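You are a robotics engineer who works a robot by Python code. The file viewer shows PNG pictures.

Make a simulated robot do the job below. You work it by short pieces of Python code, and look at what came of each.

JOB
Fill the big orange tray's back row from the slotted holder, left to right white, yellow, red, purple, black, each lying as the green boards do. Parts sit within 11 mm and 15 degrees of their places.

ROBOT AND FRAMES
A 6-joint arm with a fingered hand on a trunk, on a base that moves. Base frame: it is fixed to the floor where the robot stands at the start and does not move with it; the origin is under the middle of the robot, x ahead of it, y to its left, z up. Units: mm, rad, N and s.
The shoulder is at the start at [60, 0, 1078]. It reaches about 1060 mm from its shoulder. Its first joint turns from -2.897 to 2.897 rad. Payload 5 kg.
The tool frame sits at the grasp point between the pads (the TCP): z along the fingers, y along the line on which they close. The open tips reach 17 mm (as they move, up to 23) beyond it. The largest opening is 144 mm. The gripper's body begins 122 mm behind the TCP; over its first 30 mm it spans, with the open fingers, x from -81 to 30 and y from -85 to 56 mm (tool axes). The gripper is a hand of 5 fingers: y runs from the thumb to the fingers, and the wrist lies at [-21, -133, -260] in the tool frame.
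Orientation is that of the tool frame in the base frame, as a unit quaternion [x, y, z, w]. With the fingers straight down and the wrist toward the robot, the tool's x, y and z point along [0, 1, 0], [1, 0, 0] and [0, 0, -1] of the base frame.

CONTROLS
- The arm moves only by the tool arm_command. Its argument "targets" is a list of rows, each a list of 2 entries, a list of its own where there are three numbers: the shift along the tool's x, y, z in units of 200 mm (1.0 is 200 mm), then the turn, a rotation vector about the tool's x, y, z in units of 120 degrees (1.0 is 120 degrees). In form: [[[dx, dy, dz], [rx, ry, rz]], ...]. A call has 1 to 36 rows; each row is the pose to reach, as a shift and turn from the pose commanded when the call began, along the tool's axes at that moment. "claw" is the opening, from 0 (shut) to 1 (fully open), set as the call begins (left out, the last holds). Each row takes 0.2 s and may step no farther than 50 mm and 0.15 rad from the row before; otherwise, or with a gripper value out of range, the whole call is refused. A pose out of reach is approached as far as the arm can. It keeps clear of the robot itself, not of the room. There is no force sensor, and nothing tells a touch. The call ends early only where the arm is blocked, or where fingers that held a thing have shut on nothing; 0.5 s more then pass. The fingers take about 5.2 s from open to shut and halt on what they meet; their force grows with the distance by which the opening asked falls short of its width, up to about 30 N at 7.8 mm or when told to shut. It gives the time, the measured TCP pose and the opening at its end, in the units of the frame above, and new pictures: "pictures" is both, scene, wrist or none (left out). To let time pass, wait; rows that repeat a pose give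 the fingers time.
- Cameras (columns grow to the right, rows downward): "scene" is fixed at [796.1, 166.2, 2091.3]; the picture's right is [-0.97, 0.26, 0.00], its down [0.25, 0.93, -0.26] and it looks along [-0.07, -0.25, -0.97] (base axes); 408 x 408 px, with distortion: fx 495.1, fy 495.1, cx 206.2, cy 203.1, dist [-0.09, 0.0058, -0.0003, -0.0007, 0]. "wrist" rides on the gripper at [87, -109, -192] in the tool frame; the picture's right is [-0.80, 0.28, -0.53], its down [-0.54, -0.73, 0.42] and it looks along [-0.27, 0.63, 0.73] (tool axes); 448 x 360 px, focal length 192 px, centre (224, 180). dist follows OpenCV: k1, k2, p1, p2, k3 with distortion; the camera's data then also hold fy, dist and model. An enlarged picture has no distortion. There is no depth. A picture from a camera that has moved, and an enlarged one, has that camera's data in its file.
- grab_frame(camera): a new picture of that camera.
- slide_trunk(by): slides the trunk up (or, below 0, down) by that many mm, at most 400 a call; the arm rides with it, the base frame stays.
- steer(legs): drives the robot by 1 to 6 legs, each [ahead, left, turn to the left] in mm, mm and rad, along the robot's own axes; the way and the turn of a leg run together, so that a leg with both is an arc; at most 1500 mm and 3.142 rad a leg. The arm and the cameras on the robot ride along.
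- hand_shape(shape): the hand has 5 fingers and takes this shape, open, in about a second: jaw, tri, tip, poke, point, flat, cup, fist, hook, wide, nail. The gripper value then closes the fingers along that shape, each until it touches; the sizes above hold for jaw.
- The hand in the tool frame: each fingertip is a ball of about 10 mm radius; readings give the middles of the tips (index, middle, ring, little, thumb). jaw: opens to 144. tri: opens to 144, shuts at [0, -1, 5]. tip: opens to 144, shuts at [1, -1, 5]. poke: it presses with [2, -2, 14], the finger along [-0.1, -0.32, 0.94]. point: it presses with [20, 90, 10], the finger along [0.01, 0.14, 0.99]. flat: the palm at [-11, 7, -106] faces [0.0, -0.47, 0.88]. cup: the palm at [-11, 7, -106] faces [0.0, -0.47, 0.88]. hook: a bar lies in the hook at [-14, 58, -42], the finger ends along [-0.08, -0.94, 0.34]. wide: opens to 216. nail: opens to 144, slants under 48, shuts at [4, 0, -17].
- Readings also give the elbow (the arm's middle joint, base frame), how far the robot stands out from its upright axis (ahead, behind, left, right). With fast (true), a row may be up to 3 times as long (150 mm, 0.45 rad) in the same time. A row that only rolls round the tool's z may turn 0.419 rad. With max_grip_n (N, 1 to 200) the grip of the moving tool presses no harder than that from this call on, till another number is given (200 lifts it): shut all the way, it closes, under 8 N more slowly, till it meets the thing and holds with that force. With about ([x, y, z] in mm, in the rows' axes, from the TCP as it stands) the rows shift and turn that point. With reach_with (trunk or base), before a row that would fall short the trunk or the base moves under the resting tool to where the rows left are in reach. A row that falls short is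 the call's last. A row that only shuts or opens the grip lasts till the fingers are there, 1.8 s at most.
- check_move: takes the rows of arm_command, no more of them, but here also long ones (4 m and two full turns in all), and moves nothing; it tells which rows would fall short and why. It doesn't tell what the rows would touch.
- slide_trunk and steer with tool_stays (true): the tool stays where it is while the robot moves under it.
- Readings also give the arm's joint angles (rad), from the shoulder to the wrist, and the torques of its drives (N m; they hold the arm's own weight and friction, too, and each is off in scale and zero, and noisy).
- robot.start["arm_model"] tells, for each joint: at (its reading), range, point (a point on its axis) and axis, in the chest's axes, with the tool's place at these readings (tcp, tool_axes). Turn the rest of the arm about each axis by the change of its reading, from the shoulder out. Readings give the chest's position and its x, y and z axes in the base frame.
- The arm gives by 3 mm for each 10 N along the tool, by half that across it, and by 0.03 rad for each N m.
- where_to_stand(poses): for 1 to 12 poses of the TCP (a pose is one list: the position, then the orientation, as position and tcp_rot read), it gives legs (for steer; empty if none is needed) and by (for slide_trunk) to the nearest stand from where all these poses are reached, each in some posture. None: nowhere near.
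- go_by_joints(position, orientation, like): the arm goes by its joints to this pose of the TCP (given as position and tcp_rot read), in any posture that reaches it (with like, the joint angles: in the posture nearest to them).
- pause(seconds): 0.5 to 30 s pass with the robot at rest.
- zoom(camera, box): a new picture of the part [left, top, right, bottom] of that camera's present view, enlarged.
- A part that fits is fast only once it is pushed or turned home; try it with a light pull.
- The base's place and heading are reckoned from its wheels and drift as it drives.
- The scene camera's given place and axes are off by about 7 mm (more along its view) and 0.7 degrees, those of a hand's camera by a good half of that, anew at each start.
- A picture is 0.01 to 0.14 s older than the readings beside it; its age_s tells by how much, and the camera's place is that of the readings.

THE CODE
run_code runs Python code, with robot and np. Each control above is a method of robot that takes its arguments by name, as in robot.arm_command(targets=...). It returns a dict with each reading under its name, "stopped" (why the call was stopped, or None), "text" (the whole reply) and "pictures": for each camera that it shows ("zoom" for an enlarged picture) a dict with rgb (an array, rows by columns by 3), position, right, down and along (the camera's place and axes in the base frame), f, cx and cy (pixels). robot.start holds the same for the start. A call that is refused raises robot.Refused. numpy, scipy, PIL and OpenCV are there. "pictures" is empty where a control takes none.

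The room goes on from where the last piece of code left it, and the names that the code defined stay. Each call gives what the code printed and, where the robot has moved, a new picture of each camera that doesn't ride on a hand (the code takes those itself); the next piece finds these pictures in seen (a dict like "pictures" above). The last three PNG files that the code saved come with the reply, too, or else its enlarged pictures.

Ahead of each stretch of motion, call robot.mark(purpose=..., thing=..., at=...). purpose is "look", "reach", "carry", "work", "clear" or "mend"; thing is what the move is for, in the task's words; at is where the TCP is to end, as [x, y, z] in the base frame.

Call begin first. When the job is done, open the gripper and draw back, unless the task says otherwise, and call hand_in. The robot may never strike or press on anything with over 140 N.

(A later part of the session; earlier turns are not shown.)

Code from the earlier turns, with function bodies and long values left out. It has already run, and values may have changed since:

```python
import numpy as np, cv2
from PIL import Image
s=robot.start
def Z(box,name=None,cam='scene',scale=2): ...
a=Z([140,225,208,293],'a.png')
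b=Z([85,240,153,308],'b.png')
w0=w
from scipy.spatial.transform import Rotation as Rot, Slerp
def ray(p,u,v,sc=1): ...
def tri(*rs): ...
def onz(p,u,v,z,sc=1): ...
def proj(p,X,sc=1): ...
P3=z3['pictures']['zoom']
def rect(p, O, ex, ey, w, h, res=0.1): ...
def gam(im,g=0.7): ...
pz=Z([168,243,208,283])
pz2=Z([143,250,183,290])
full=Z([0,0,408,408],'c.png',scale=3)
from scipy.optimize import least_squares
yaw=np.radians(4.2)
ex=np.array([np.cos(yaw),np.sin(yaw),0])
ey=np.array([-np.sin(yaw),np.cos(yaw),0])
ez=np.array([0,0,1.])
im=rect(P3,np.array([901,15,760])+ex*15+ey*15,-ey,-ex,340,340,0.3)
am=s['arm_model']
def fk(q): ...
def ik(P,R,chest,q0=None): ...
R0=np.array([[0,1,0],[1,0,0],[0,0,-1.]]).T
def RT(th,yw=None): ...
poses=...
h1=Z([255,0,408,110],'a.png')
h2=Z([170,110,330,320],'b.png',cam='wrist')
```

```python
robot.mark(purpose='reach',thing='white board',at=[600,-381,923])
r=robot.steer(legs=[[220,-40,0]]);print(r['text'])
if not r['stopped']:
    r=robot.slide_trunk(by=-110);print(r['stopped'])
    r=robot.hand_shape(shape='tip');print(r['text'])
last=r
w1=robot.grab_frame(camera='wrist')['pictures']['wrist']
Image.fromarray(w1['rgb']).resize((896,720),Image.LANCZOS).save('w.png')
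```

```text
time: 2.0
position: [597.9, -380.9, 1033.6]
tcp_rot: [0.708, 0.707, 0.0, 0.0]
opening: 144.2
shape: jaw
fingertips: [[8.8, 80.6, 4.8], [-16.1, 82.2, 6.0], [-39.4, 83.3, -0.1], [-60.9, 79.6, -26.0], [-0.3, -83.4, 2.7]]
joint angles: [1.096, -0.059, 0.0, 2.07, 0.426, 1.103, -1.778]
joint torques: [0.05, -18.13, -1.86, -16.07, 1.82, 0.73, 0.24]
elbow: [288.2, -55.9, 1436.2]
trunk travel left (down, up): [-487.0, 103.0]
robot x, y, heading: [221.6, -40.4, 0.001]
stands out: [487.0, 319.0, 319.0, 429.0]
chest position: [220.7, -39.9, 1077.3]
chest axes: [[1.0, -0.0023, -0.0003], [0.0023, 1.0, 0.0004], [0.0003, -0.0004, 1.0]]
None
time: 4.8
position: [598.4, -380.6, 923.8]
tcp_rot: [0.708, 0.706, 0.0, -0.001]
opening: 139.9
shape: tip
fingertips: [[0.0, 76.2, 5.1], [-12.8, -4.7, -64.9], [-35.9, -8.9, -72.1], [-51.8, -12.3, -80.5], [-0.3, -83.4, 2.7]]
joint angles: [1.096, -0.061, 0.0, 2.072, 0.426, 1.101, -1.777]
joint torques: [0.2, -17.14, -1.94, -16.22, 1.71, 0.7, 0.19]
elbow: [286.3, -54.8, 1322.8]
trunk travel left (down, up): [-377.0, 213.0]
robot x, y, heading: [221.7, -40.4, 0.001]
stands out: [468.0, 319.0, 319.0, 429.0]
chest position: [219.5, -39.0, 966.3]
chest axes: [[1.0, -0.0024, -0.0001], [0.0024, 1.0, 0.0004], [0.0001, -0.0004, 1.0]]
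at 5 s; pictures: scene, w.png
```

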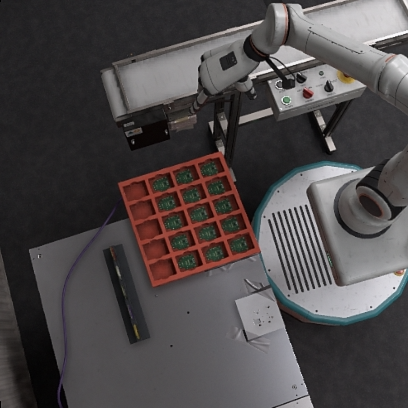

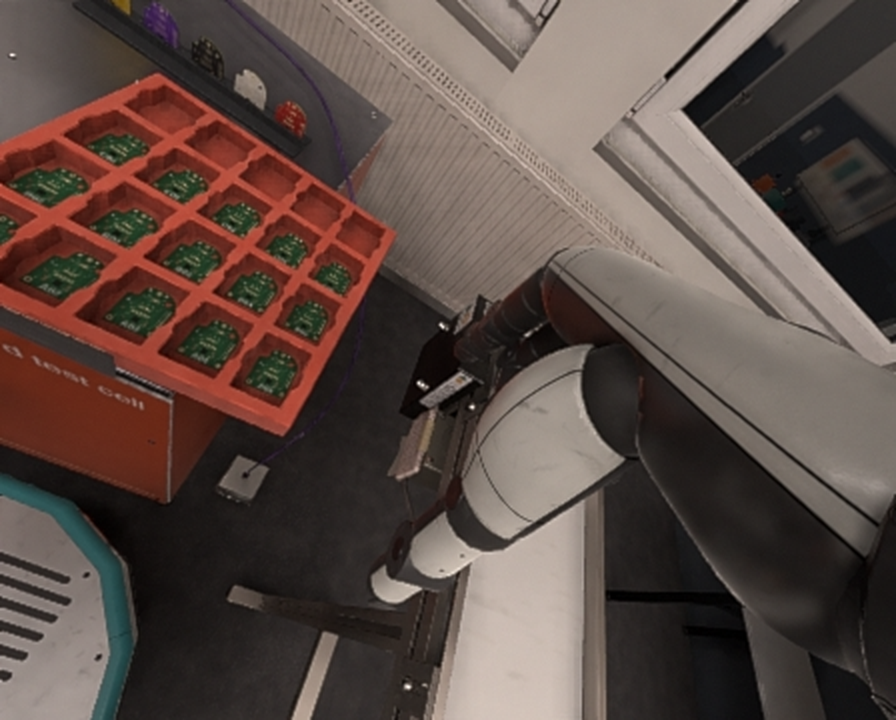

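```python
RES=0.15
# template in board coordinates: u right, v up from the bottom middle
Ob=np.array([840-64.45,20-50.7,751.]); a_=np.arctan2(18,310)
bv=np.array([np.cos(a_),np.sin(a_),0]); bu=np.array([np.sin(a_),-np.cos(a_),0])
TPL=rect(pz,Ob-bu*24+bv*52,bu,-bv,48,57,RES)   # pixel (i,j): u=-24+(i+.5)RES, v=52-(j+.5)RES
def gray(im,ch=None):
    g=im.astype('f4').mean(-1) if ch is None else im.astype('f4')@np.array(ch,'f4')
    return cv2.GaussianBlur(g,(0,0),1.5)-cv2.GaussianBlur(g,(0,0),12)
TG=gray(TPL)
def zoom_at(cam,pfull,X,half=40):
    pts=np.array([X+np.array(d)*half for d in [(1,0,0),(-1,0,0),(0,1,0),(0,-1,0),(0,0,1),(0,0,-1)]])
    uv=proj(pfull,pts);c0=proj(pfull,X)
    H,W=pfull['rgb'].shape[:2]
    if (X-pfull['position'])@pfull['along']<50 or not(4<c0[0]<W-4 and 4<c0[1]<H-4): return None
    hh=max(np.abs(uv-c0).max(),H/12); hw=hh*W/H
    hh=min(hh,H/2);hw=min(hw,W/2)
    cx=np.clip(c0[0],hw,W-hw);cy=np.clip(c0[1],hh,H-hh)
    return Z([int(cx-hw),int(cy-hh),int(cx+hw),int(cy+hh)],cam=cam)
def match(p,C,U,V,uc=0,vc=30,hu=15,hv=13,srch=18,ch=None):
    # C: guess of world place of board point (uc,vc)
    i0=int(round((uc-hu+24)/RES));j0=int(round((52-vc-hv)/RES));n=int(2*hu/RES);m=int(2*hv/RES)
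    t=TG[j0:j0+m,i0:i0+n]
    O=C-U*(hu+srch)+V*(hv+srch)
    g=gray(rect(p,O,U,-V,2*(hu+srch),2*(hv+srch),RES),ch)
    rr=cv2.matchTemplate(g,t,cv2.TM_CCOEFF_NORMED);_,mx,_,loc=cv2.minMaxLoc(rr)
    Wm=np.array([[1,0,loc[0]],[0,1,loc[1]]],'f4')
    try: cc,Wm=cv2.findTransformECC(t,g,Wm,cv2.MOTION_AFFINE,(3,100,1e-6),None,1)
    except cv2.error: return None,0
    def f(u,v):
        ij=Wm@np.array([(u+24)/RES-.5-i0,(52-v)/RES-.5-j0,1])
        return O+U*(ij[0]+.5)*RES-V*(ij[1]+.5)*RES
    return f,cc
G={}
for ri,rn in enumerate('CBA'):
    for k in range(5):
        G[rn+str(k+1)]=Ob+bv*30-ey*58.2*k-ex*(74*ri+2)
OBS=[];VIEWS={}
def cam_only(p): return {k:v for k,v in p.items() if k!='rgb'}
def addobs(vn,name,p,X):
    d=X-p['position'];OBS.append((vn,name,np.array([d@p['right'],d@p['down']])/(d@p['along'])))
def survey(vn,cam):
    pf=robot.grab_frame(camera=cam)['pictures'][cam];VIEWS[vn]=(cam,pf);out=[]
    for n,X in G.items():
        p=zoom_at(cam,pf,X)
        if p is None: continue
        f,cc=match(p,X,-ey,ex)
        if cc>0.8: addobs(vn,n,p,f(0,30))
        out.append((n,round(cc,2)))
    print(vn,out);return pf
survey('S','scene');survey('W1','wrist')
for n in G:
    rs=[]
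    for vn,nn,xy in OBS:
        if nn==n:
            p=VIEWS[vn][1];d=p['right']*xy[0]+p['down']*xy[1]+p['along'];rs.append((p['position'],d/np.linalg.norm(d)))
    if len(rs)>1: print(n,tri(*rs))
w1a=Z([30,0,160,90],'a.png',cam='wrist');w1b=Z([60,30,200,140],'b.png',cam='wrist')
sh1=Z([180,40,270,130],'c.png');sh1_r=last
```

```text
S [('C1', 0.99), ('C2', 0.99), ('C3', 0.99), ('C4', 0.99), ('C5', 0.99), ('B1', 0.99), ('B2', 0.99), ('B3', 0.99), ('B4', 0.99), ('B5', 0.99), ('A1', 0.99), ('A2', 0.99), ('A3', 0.99), ('A4', 0.99), ('A5', 0.99)]
W1 [('C1', 0.92), ('C2', 0.96), ('C3', 0.96), ('C4', 0.96), ('C5', 0.96), ('B1', 0.96), ('B2', 0.96), ('B3', 0.97), ('B4', 0.97), ('B5', 0.97), ('A2', 0.95), ('A3', 0.98), ('A4', 0.98), ('A5', 0.98)]
C1 (array([802.76, -26.43, 749.67]), [3.8, 3.8])
C2 (array([808.13, -84.18, 749.53]), [3.8, 3.8])
C3 (array([ 813.6 , -142.21,  749.34]), [3.8, 3.8])
C4 (array([ 817.06, -199.96,  748.93]), [3.6, 3.6])
C5 (array([ 819.53, -258.02,  748.54]), [3.5, 3.5])
B1 (array([723.98, -29.37, 749.8 ]), [3.6, 3.6])
B2 (array([728.51, -89.51, 749.67]), [3.6, 3.6])
B3 (array([ 737.87, -146.58,  749.38]), [3.5, 3.5])
B4 (array([ 745.36, -204.34,  748.94]), [3.5, 3.5])
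B5 (array([ 750.9 , -263.21,  748.36]), [3.4, 3.4])
A2 (array([660.88, -96.02, 749.98]), [3.4, 3.4])
A3 (array([ 666.28, -151.86,  749.64]), [3.3, 3.3])
A4 (array([ 671.62, -208.8 ,  749.18]), [3.3, 3.3])
A5 (array([ 676.98, -267.61,  748.44]), [3.3, 3.3])
at 5 s; pictures: a.png, b.png, c.png
```

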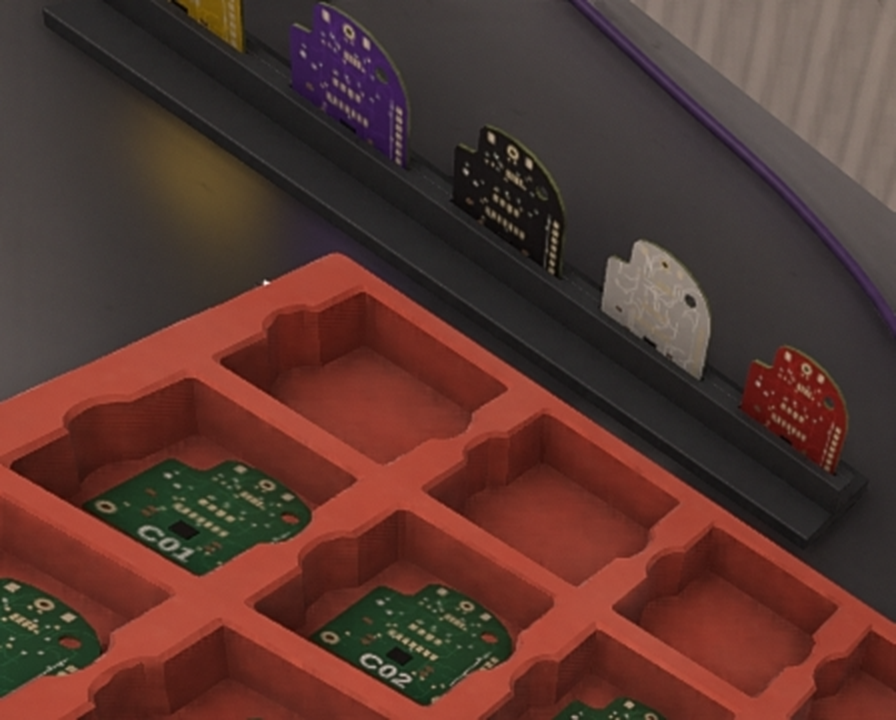

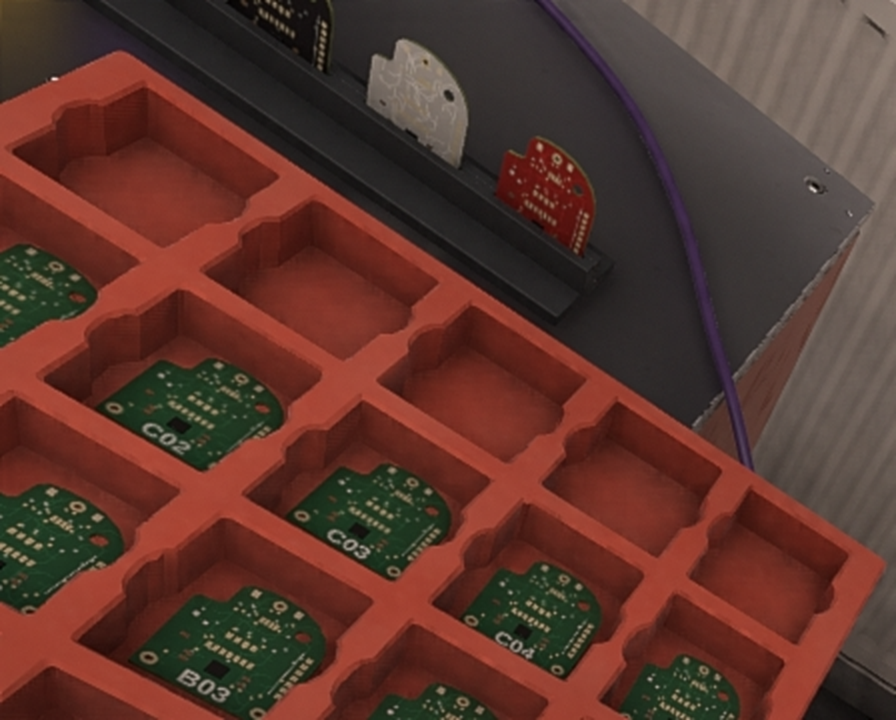

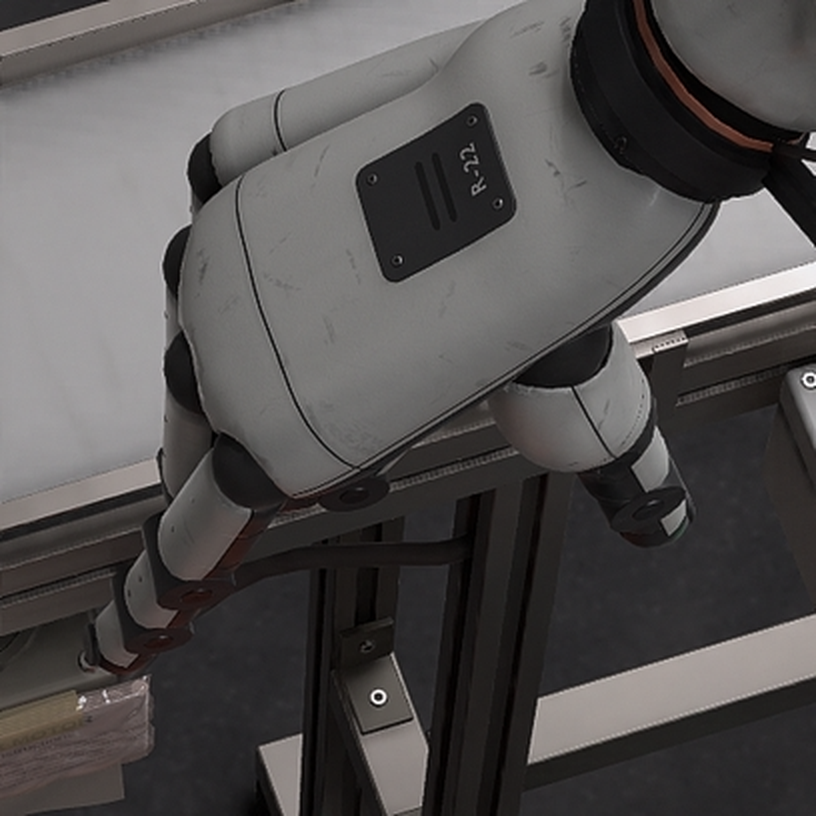

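```python
CMD=[np.array(last['position'],float),Rot.from_quat(last['tcp_rot']).as_matrix()]
def send(poses,claw=None,**kw):
    global last
    P0,Rr=CMD
    rows=[[list(map(float,Rr.T@(P-P0)/200)),list(map(float,Rot.from_matrix(Rr.T@R).as_rotvec()/np.radians(120)))] for P,R in poses]
    if claw is not None: kw['claw']=float(claw)
    r=robot.arm_command(targets=rows,**kw);last=r
    CMD[0]=np.array(poses[-1][0],float);CMD[1]=poses[-1][1]
    Rm=Rot.from_quat(r['tcp_rot']).as_matrix()
    print('t',r['time'],'stopped',r['stopped'],'pos',r['position'],'err',np.array(r['position'])-CMD[0],'rot err deg',np.degrees(Rot.from_matrix(Rm@CMD[1].T).as_rotvec()),'open',r['opening'],'tips',r['fingertips'][0],r['fingertips'][4]);print('   q',r['joint angles'],'tau',r['joint torques'])
    if r['stopped']: CMD[0]=np.array(r['position'],float);CMD[1]=Rm
    return r
def line(P,R,step=45,rstep=0.13,nmin=1):
    P0,Rr=CMD;P=np.array(P,float);rv=Rot.from_matrix(Rr.T@R).as_rotvec()
    n=max(nmin,int(np.ceil(np.linalg.norm(P-P0)/step)),int(np.ceil(np.linalg.norm(rv)/rstep)))
    return [(P0+(P-P0)*t,Rr@Rot.from_rotvec(rv*t).as_matrix()) for t in np.arange(1,n+1)/n]
print(tri(ray(w1a,665,264,2),ray(b,395,385,2)))
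robot.mark(purpose='reach',thing='white board',at=[820,-185,875])
r=send(line([820,-185,875],RT(0,np.radians(2.5)),step=35),claw=0.22)
w2=survey('W2','wrist');r2=r
Image.fromarray(w2['rgb']).resize((896,720),Image.LANCZOS).save('w.png')
```

```text
(array([979.18, -42.44, 785.87]), [3.9, 3.9])
t 7.7 stopped None pos [816.7, -185.7, 875.1] err [-3.3 -0.7  0.1] rot err deg [ 0.16  0.   -0.15] open 32.0 tips [1.0, 24.8, 6.5] [0.4, -27.0, 4.0]
   q [0.405, 0.084, 0.0, 2.039, 0.442, 0.574, -1.042] tau [0.14, -22.05, -2.0, -16.4, 0.8, -0.71, 0.23]
W2 [('C1', 0.99), ('C2', 0.99), ('C3', 0.99), ('C4', 0.99), ('C5', 0.86), ('B1', 0.99), ('B2', 0.99), ('B3', 0.99), ('B4', 0.99), ('B5', 0.98), ('A2', 0.99), ('A3', 0.71)]
at 8 s; pictures: scene, w.png
```

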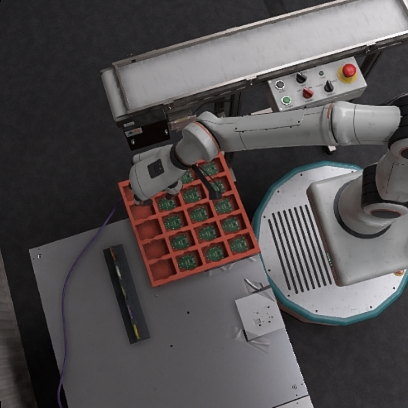

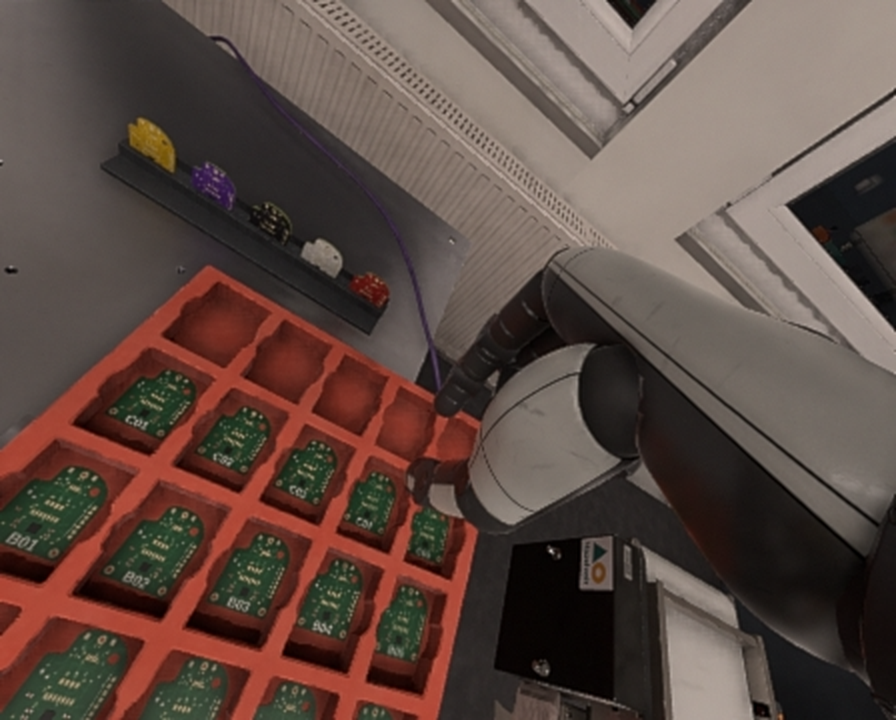

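```python
HB={n:np.array([979.2,-42.4,772.7])+ey*53*k for n,k in [('red',-1),('white',0),('black',1),('purple',2),('yellow',3)]}
CH={'red':[0,1,0],'white':[1,0,-1],'black':[.4,.4,.2],'purple':[0.3,1,-0.2],'yellow':[0,0,1]}
KEEP={}
def survey_h(vn,names=None,p_=None):
    pf=VIEWS[vn][1];out=[];ims=[]
    for n in names or HB:
        X=HB[n]
        p=p_ or zoom_at('wrist',pf,X,30)
        if p is None: continue
        KEEP[vn,n]=p
        f,cc=match(p,X+ez*1,-ey,ez,uc=0,vc=31,hu=9,hv=14,srch=12,ch=CH[n])
        if cc>0.6: addobs(vn,n,p,f(0,30));addobs(vn,n+'_t',p,f(0,43))
        out.append((n,round(cc,2)))
        ims.append(gam(rect(p,X+ey*27+ez*25,-ey,-ez,54,65,0.15)))
    print(vn,out);return np.hstack(ims)
i2=survey_h('W2');i1=survey_h('W1',p_=w1a)
OBS[:]=[o for o in OBS if not(o[0]=='W1' and o[1].startswith('yellow')) and not (o[0]=='W2' and o[1]=='C5')]
Image.fromarray(np.vstack([i1,i2])).save('a.png')
PK=[np.array([863.4,-22.9,768])-ey*58.2*k for k in range(5)]
for k in range(5): KEEP['W2','p%d'%k]=zoom_at('wrist',w2,PK[k],50)
f2=Z([180,185,260,260],cam='wrist')
def draw_tips(p,r,sc=2,im=None):
    if im is None: im=cv2.resize(gam(p['rgb']),None,fx=sc,fy=sc,interpolation=cv2.INTER_CUBIC)
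    R=Rot.from_quat(r['tcp_rot']).as_matrix()
    for i in (0,4):
        X=np.array(r['position'])+R@np.array(r['fingertips'][i]);d=X-p['position'];d/=np.linalg.norm(d)
        e1=np.cross(d,[0,1,0]);e1/=np.linalg.norm(e1);e2=np.cross(d,e1)
        pts=proj(p,[X+10*(e1*np.cos(t)+e2*np.sin(t)) for t in np.linspace(0,6.283,40)],sc)
        cv2.polylines(im,[np.round(pts).astype('i4')],True,(0,255,0),1)
    return im
Image.fromarray(draw_tips(f2,r2)).save('b.png')
```

```text
W2 [('red', 0.96), ('white', 0.85), ('black', 0.97), ('purple', 0.97), ('yellow', 0.94)]
W1 [('red', 0.86), ('white', 0.63), ('black', 0.88), ('purple', 0.88), ('yellow', 0.01)]
at 8 s; pictures: a.png, b.png
```

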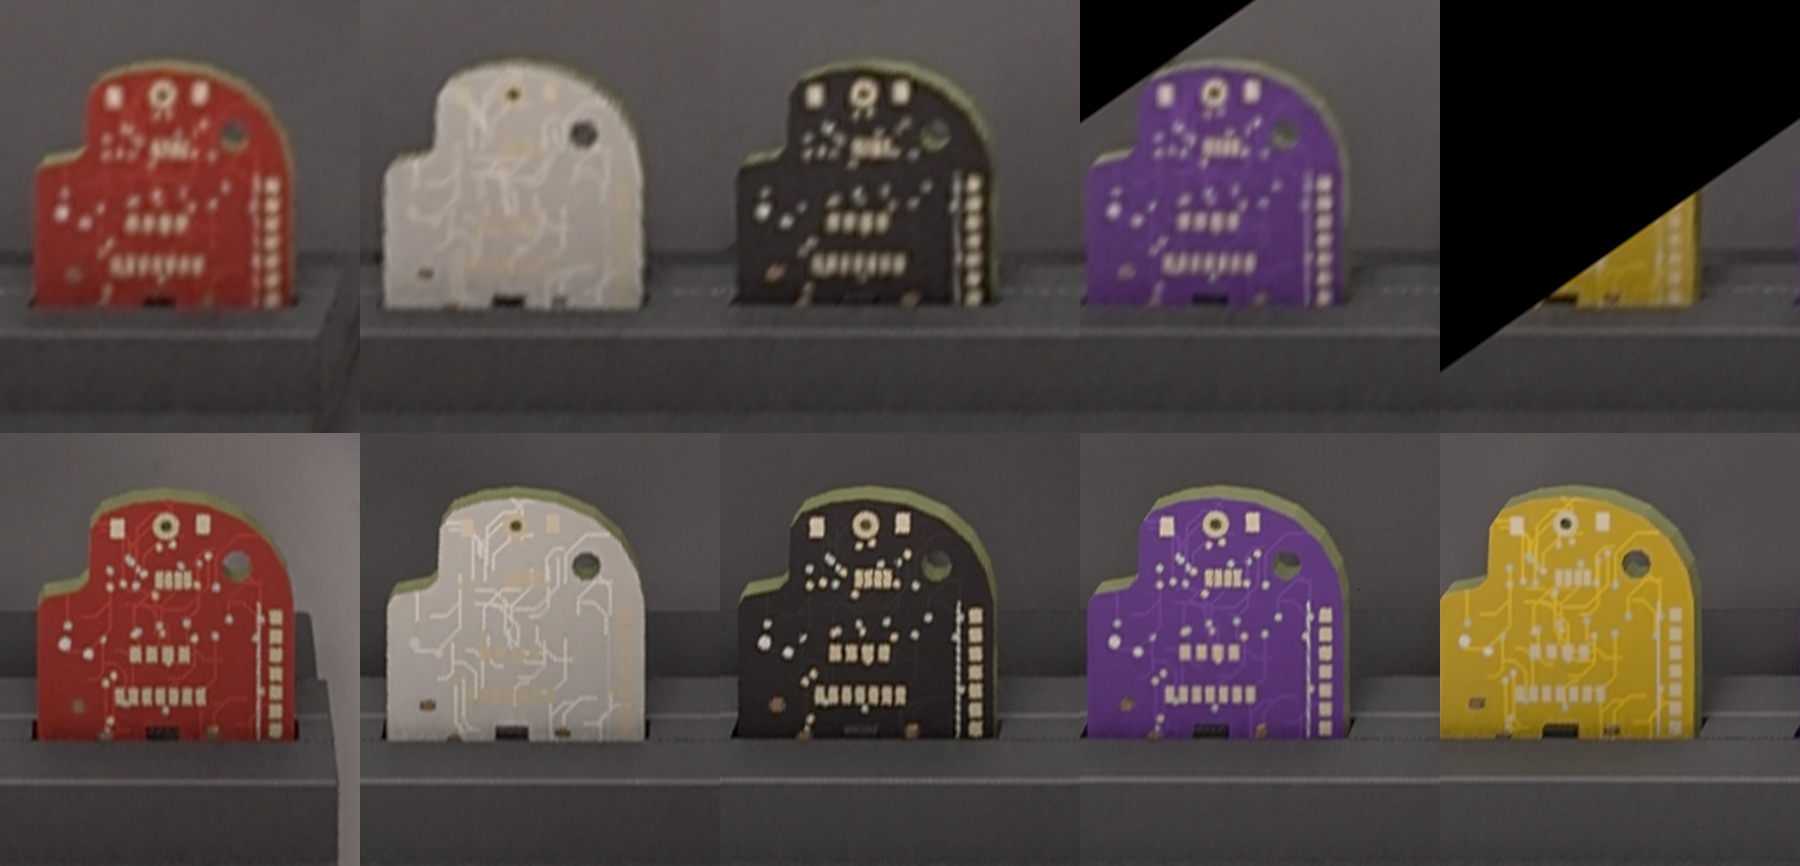

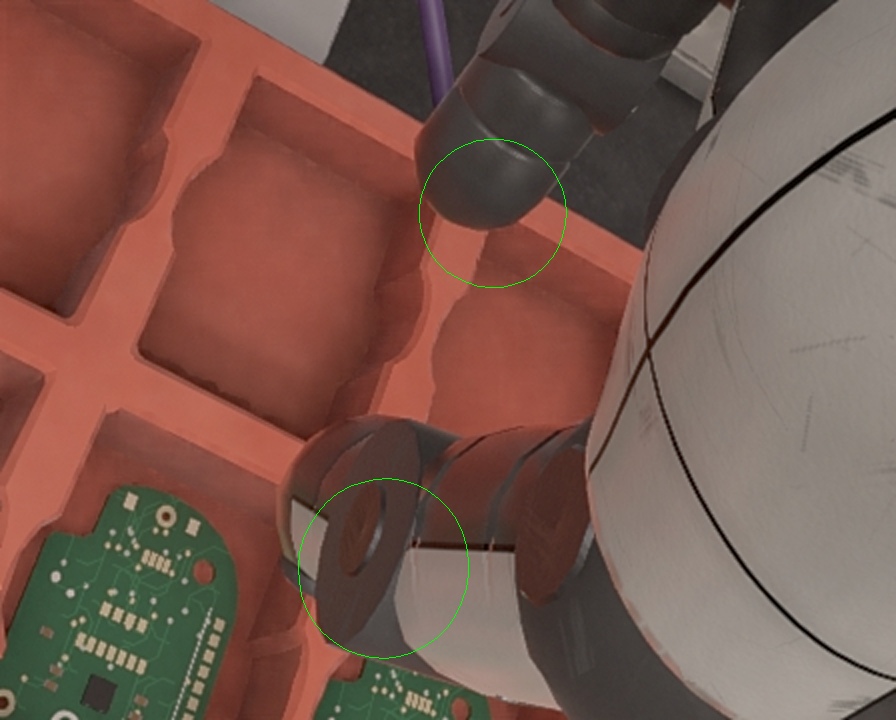

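```python
def Cm(p): return np.stack([p['right'],p['down'],p['along']],1)
TIPOBS=[]
def addtip(p,r,i,u,v,sc=2,cam='wrist',sig=0.7):
    R=Rot.from_quat(r['tcp_rot']).as_matrix();X=np.array(r['position'])+R@np.array(r['fingertips'][i])
    TIPOBS.append((cam,Cm(p).T@(X-p['position']),np.array([(u/sc-p['cx'])/p['f'],(v/sc-p['cy'])/p['f']]),sig))
addtip(f2,r2,0,487,156);addtip(f2,r2,4,366,506,sig=1.2)
SOL={}
def BA(verbose=True):
    names=sorted({o[1] for o in OBS if sum(q[1]==o[1] for q in OBS)>1})
    wv=[v for v in VIEWS if VIEWS[v][0]=='wrist' and any(o[0]==v for o in OBS)]
    ob=[o for o in OBS if o[1] in names]
    X0=[]
    for n in names:
        rs=[]
        for vn,nn,xy in ob:
            if nn==n:
                p=VIEWS[vn][1];d=Cm(p)@np.r_[xy,1];rs.append((p['position'],d/np.linalg.norm(d)))
        X0.append(tri(*rs)[0])
    nv=len(wv);gi=[i for i,n in enumerate(names) if n in G]
    def cams(x):
        out={}
        for vn,(cam,p) in VIEWS.items():
            C=Cm(p)
            if cam=='scene': out[vn]=(p['position']+C@x[6:9],C@Rot.from_rotvec(x[9:12]).as_matrix())
            elif vn in wv:
                e=x[12+6*wv.index(vn):][:6]
                out[vn]=(p['position']+C@x[0:3]+e[:3],Rot.from_rotvec(e[3:]).as_matrix()@C@Rot.from_rotvec(x[3:6]).as_matrix())
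        return out
    oi=np.array([names.index(o[1]) for o in ob]);oxy=np.array([o[2] for o in ob])
    def f(x):
        cs=cams(x);X=x[12+6*nv:].reshape(-1,3)
        Os=np.array([cs[o[0]][0] for o in ob]);Cs=np.array([cs[o[0]][1] for o in ob])
        d=np.einsum('nij,ni->nj',Cs,X[oi]-Os)
        res=[((d[:,:2]-oxy*d[:,2:])/0.15).ravel()]
        for cam,Xc,xy,sg in TIPOBS:
            k=0 if cam=='wrist' else 6
            d=Rot.from_rotvec(x[k+3:k+6]).as_matrix().T@(Xc-x[k:k+3]);res.append((d[:2]-xy*d[2])/sg)
        res+=[x[0:3]/4,x[3:6]/.007,x[6:9]/np.array([7,7,12]),x[9:12]/.012,x[12:12+6*nv]/np.tile([.5,.5,.5,.001,.001,.001],nv),(X[gi,2]-X[gi,2].mean())/0.3]
        return np.concatenate(res)
    x0=np.r_[np.zeros(12+6*nv),np.ravel(X0)]
    r=least_squares(f,x0,x_scale='jac');r=least_squares(f,r.x,x_scale='jac',loss='soft_l1',f_scale=2);x=r.x
    cov=np.linalg.inv(r.jac.T@r.jac);sd=np.sqrt(np.diag(cov))
    SOL.update(x=x,X=dict(zip(names,x[12+6*nv:].reshape(-1,3))),cams=cams(x))
    print('wrist',x[:3],np.degrees(x[3:6]),'sd',sd[:3],np.degrees(sd[3:6]));print('scene',x[6:9],np.degrees(x[9:12]),'rms',np.sqrt(np.mean(r.fun[:2*len(ob)]**2))*.15,'tips',r.fun[2*len(ob):][:2*len(TIPOBS)])
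    for i,v in enumerate(wv): print(v,x[12+6*i:][:3],np.degrees(x[15+6*i:][:3]))
    if verbose:
        for i,n in enumerate(names):
            if n[0] not in 'AB': print(n,SOL['X'][n],sd[12+6*nv+3*i:][:3])
def cal(p,cam='wrist',vn=None):
    q=dict(p);x=SOL['x'];k=0 if cam=='wrist' else 6;C=Cm(p)
    o,C=(p['position']+C@x[k:k+3],C@Rot.from_rotvec(x[k+3:k+6]).as_matrix()) if vn is None else SOL['cams'][vn]
    q.update(position=o,right=C[:,0],down=C[:,1],along=C[:,2]);return q
BA()
Image.fromarray(draw_tips(cal(sh1,'scene'),sh1_r)).save('a.png')
Image.fromarray(draw_tips(cal(h2),s)).save('b.png')
Image.fromarray(draw_tips(cal(f2),r2)).save('c.png')
```

```text
wrist [0.91 6.74 0.54] [-0.17  0.03  0.05] sd [0.78 0.98 3.33] [0.13 0.12 0.12]
scene [ 0.98 -0.25  0.62] [-0.    0.29 -0.24] rms 0.025515011918771837 tips [-0.44  0.32  0.87 -0.13]
W1 [0.02 0.02 0.17] [ 0.   -0.03  0.02]
W2 [-0.01 -0.02 -0.17] [-0.    0.03 -0.03]
C1 [797.36 -27.88 744.27] [2.06 1.38 3.08]
C2 [802.65 -85.93 744.3 ] [2.04 1.35 3.07]
C3 [ 807.99 -144.2   744.32] [2.03 1.34 3.07]
C4 [ 811.29 -202.19  744.28] [2.03 1.36 3.06]
C5 [ 813.54 -260.36  744.29] [2.05 1.39 3.06]
black [970.04   9.72 767.54] [2.48 1.6  3.16]
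black_t [970.08   9.75 780.52] [2.48 1.59 3.14]
purple [966.39  64.1  767.43] [2.57 1.76 3.22]
purple_t [966.43  64.13 780.43] [2.57 1.76 3.2 ]
red [977.32 -98.86 767.75] [2.37 1.47 3.1 ]
red_t [977.32 -98.85 780.75] [2.37 1.47 3.08]
white [974.   -44.58 767.39] [2.42 1.51 3.12]
white_t [973.71 -44.57 780.6 ] [2.41 1.51 3.1 ]
at 8 s; pictures: a.png, b.png, c.png
```

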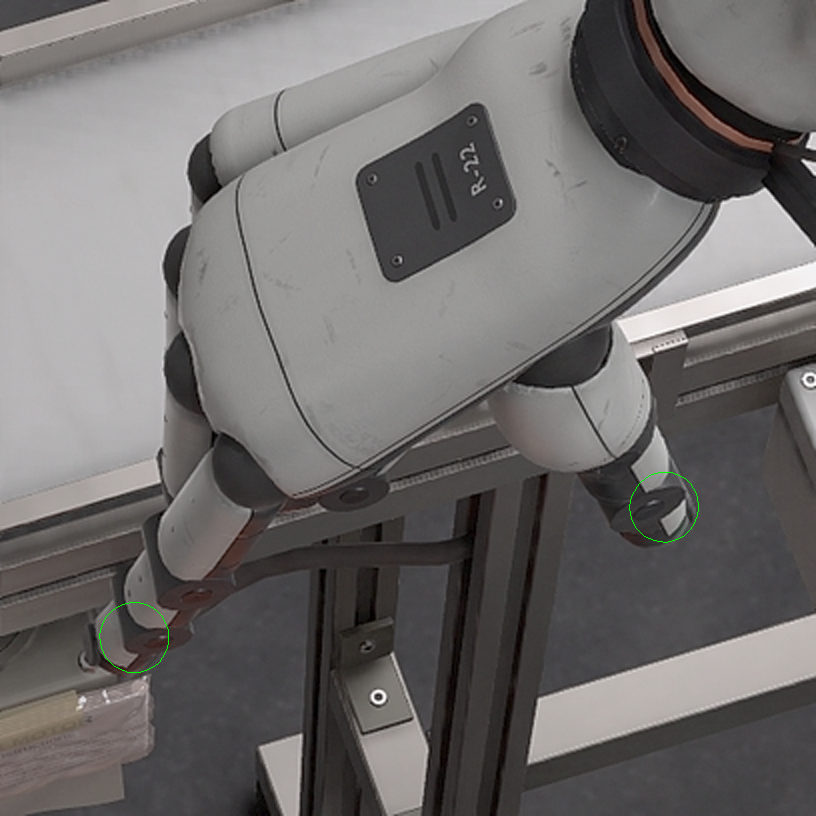

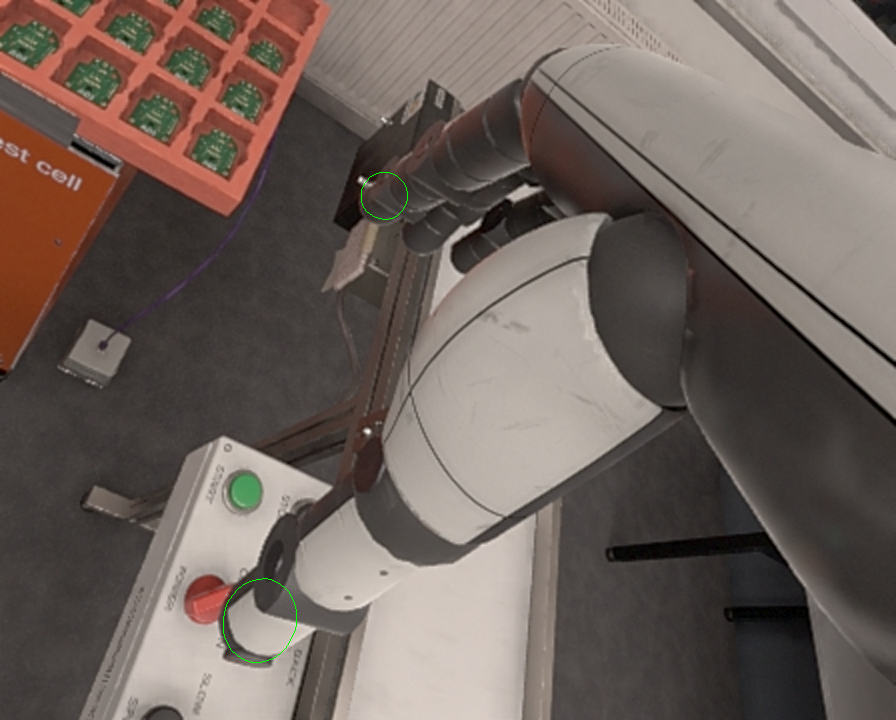

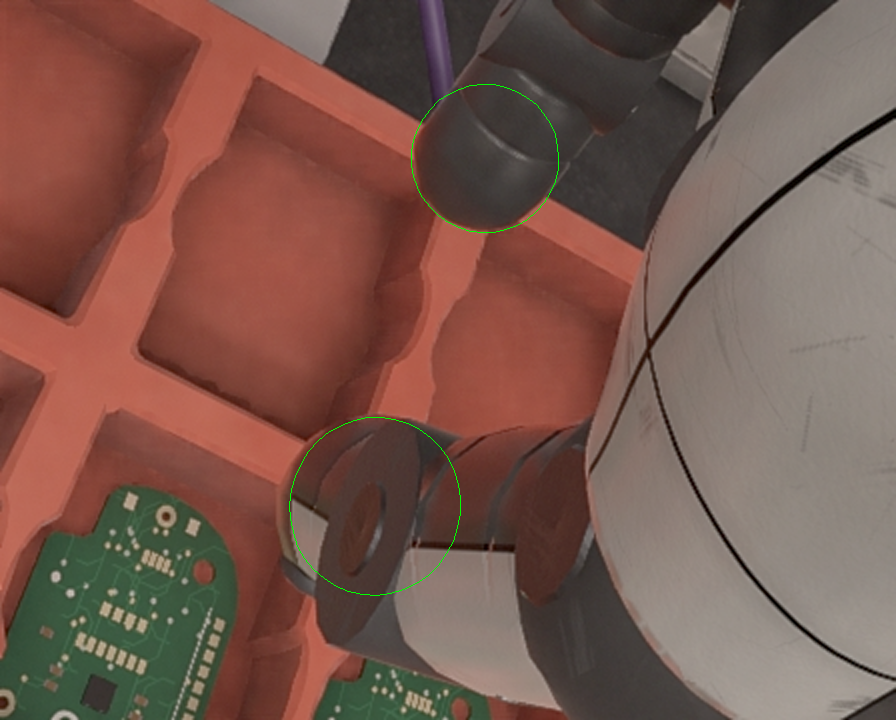

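```python
SF=VIEWS['S'][1]
def szoom(X,h=34):
    c0=proj(cal(SF,'scene'),X);return Z([int(c0[0]-h),int(c0[1]-h),int(c0[0]+h),int(c0[1]+h)])
sh2=szoom(np.array(r2['position']),24)
Image.fromarray(draw_tips(cal(sh2,'scene'),r2,sc=2)).save('a.png')
im=draw_tips(cal(h1,'scene'),s,sc=6)[950:1700,300:1750];Image.fromarray(im).save('b.png')
im=draw_tips(cal(sh1,'scene'),sh1_r,sc=6);Image.fromarray(np.hstack([im[1600:2150,150:800],im[1250:1800,1600:2250]])).save('c.png')
```

```text
at 8 s; pictures: a.png, b.png, c.png
```

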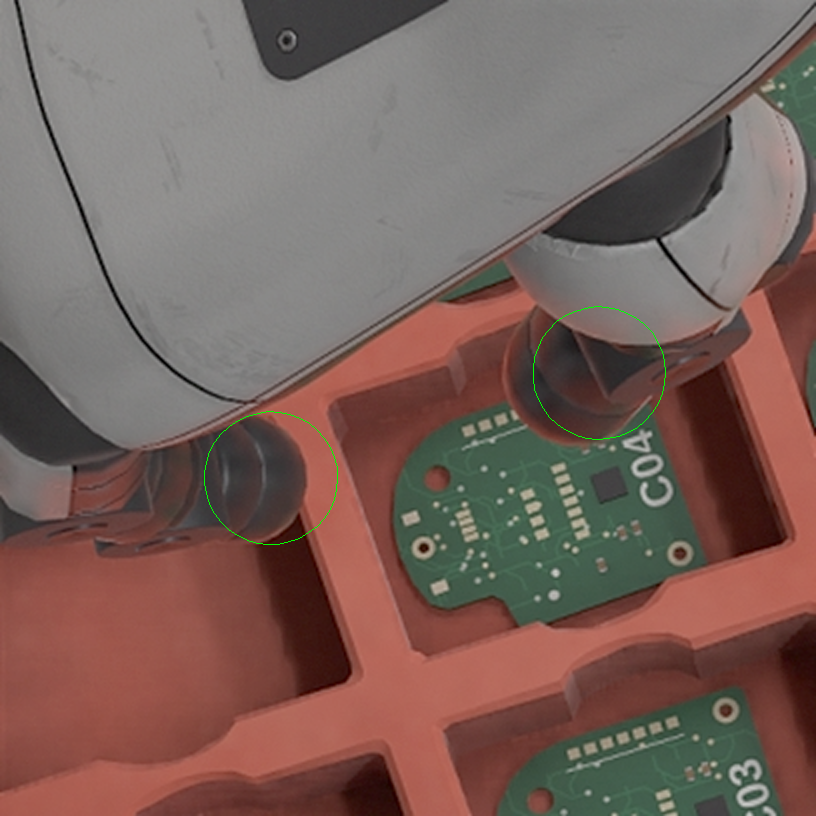

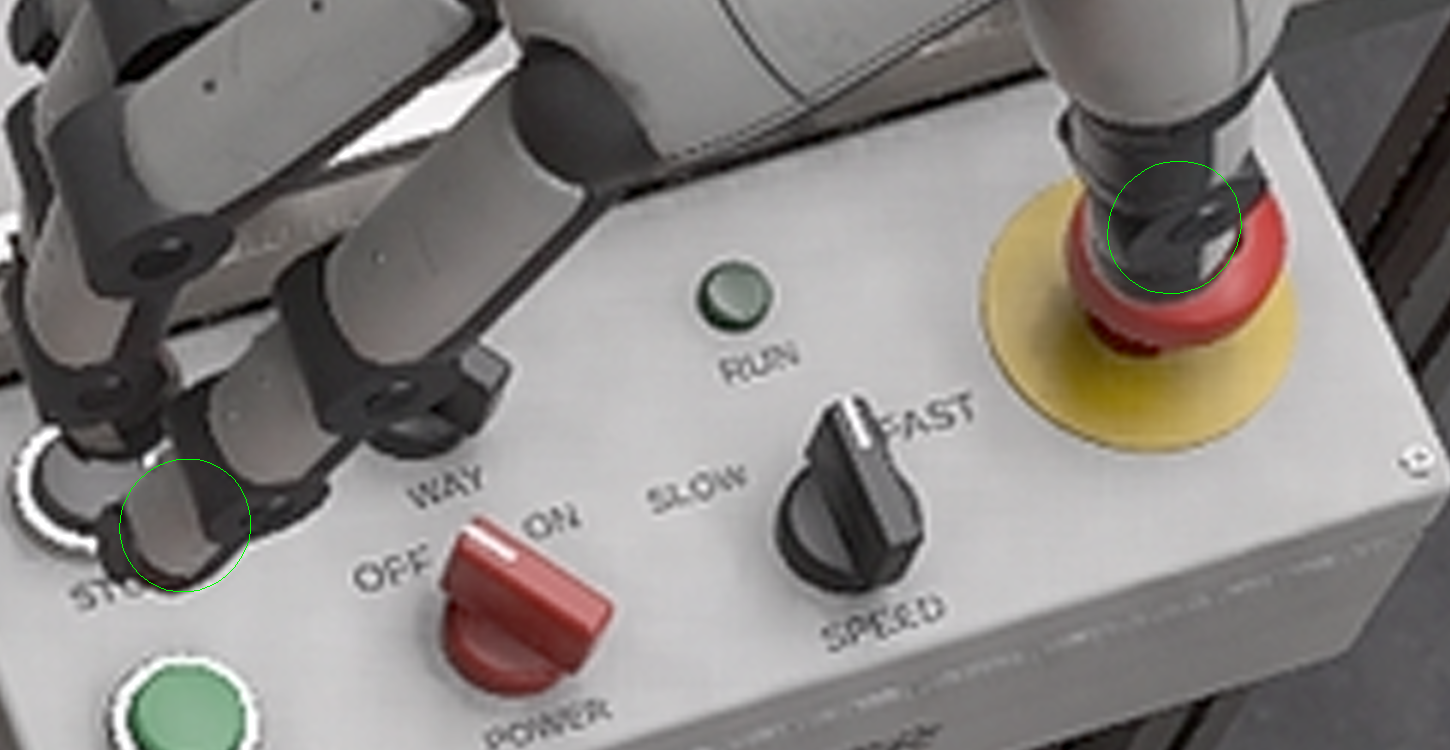

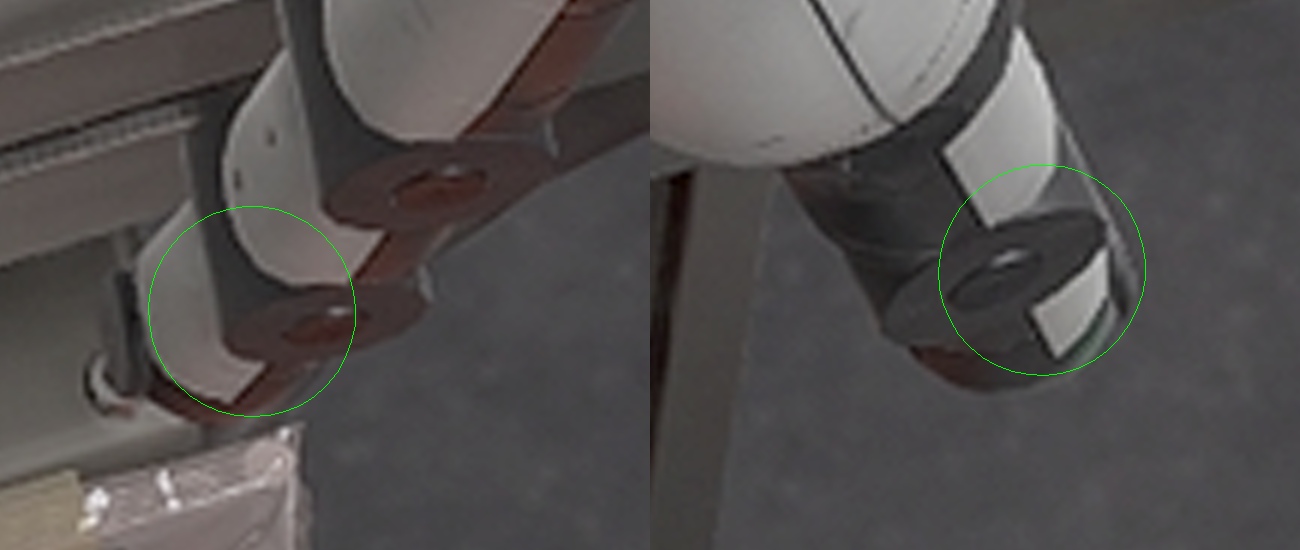

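```python
addtip(sh2,r2,0,241,478,cam='scene',sig=.4);addtip(sh2,r2,4,574,375,cam='scene',sig=.5)
BA()
Image.fromarray(draw_tips(cal(f2),r2)).save('c.png')
X=SOL['X']
print('holder yaw',np.degrees(np.arctan2(X['red'][0]-X['purple'][0],X['purple'][1]-X['red'][1])))
A_=cal(a,'scene');W_=cal(w1a,vn='W1')
for n,ws,ss in [('BL',(363,287),(168,671)),('BR',(512,390),(107,477)),('FR',(383,467),(379,384)),('FL',(213,360),(443,583))]:
    print(n,tri(ray(W_,*ws,2),ray(A_,*ss,2)))
p=cal(KEEP['W2','p0'],vn='W2');Image.fromarray(gam(p['rgb'])).resize((896,720),Image.LANCZOS).save('b.png')
```

```text
wrist [ 0.85  5.96 -5.24] [-0.19 -0.01  0.01] sd [0.75 0.91 1.87] [0.12 0.11 0.12]
scene [ 5.2   0.67 -0.86] [ 0.05  0.29 -0.28] rms 0.02416426947124741 tips [-0.13  0.41  1.32 -1.    1.04  0.32 -0.7  -0.3 ]
W1 [0.14 0.12 0.12] [ 0.01 -0.03  0.03]
W2 [-0.37 -0.03 -0.18] [-0.    0.05 -0.03]
C1 [793.19 -26.18 749.55] [0.7  0.86 1.74]
C2 [798.51 -84.06 749.57] [0.64 0.79 1.73]
C3 [ 803.87 -142.18  749.58] [0.6  0.73 1.73]
C4 [ 807.19 -200.01  749.54] [0.6  0.71 1.73]
C5 [ 809.46 -258.04  749.55] [0.65 0.73 1.72]
black [965.26  11.36 772.75] [1.15 1.1  1.94]
black_t [965.31  11.39 785.69] [1.16 1.1  1.93]
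purple [961.55  65.53 772.68] [1.29 1.32 2.  ]
purple_t [961.59  65.56 785.65] [1.3  1.33 1.99]
red [972.67 -96.87 772.88] [0.96 0.87 1.88]
red_t [972.68 -96.86 785.84] [0.97 0.87 1.88]
white [969.29 -42.76 772.55] [1.05 0.96 1.91]
white_t [969.01 -42.75 785.72] [1.05 0.95 1.9 ]
holder yaw 3.9171187409841703
BL (array([882.87,   2.29, 767.99]), [0.2, 0.2])
BR (array([886.67, -43.89, 766.68]), [0.4, 0.4])
FR (array([822.43, -48.33, 767.8 ]), [0.0, 0.0])
FL (array([819.06,  -1.21, 767.19]), [0.2, 0.2])
at 8 s; pictures: c.png, b.png
```

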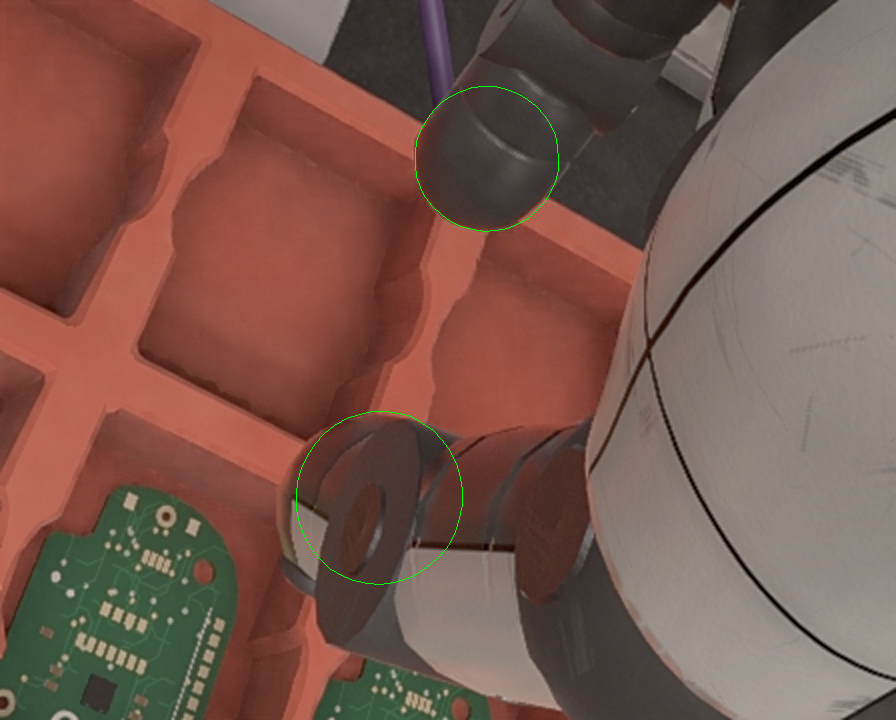

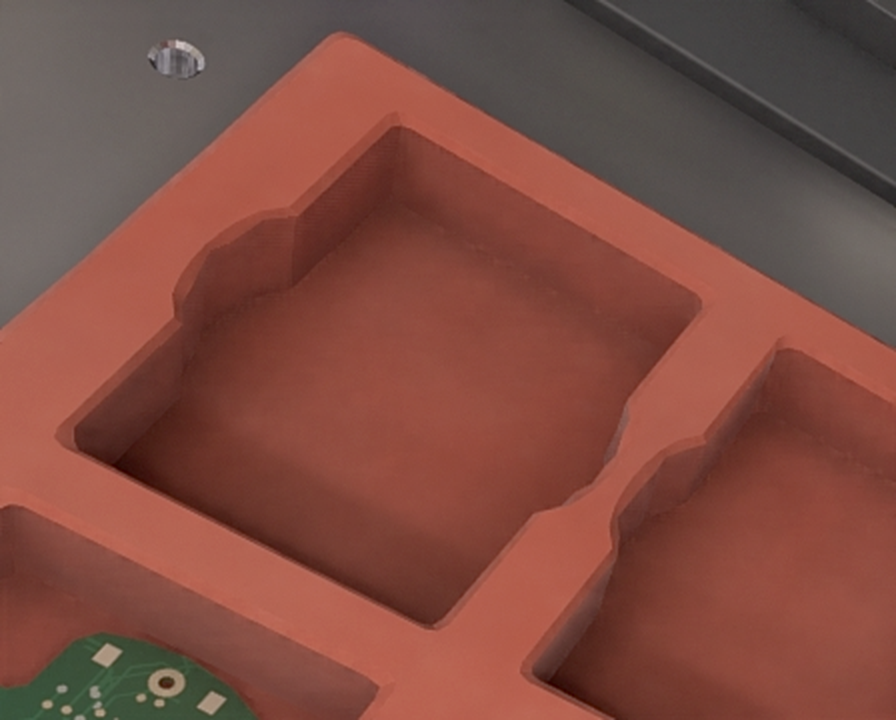

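```python
f2b=Z([200,150,280,215],cam='wrist')
Image.fromarray(gam(f2b['rgb'],.55)).resize((896,720),Image.LANCZOS).save('a.png')
yaw=np.radians(4.0)
ex=np.array([np.cos(yaw),np.sin(yaw),0]);ey=np.array([-np.sin(yaw),np.cos(yaw),0])
PK=[np.array([852.8,-22.8,767.3])-ey*58.0*k for k in range(5)]
rows=[]
for src in ('W','S'):
    ims=[]
    for k in range(5):
        p=cal(KEEP['W2','p%d'%k],vn='W2') if src=='W' else cal(P3,'scene')
        im=gam(rect(p,PK[k]+ey*30+ex*40,-ey,-ex,60,80,1/6)).copy()
        cv2.rectangle(im,(180-138,240-189),(180+138,240+189),(0,255,0),1);ims.append(im)
    rows.append(np.hstack(ims))
Image.fromarray(np.vstack(rows)).save('b.png')
```

```text
at 8 s; pictures: a.png, b.png
```

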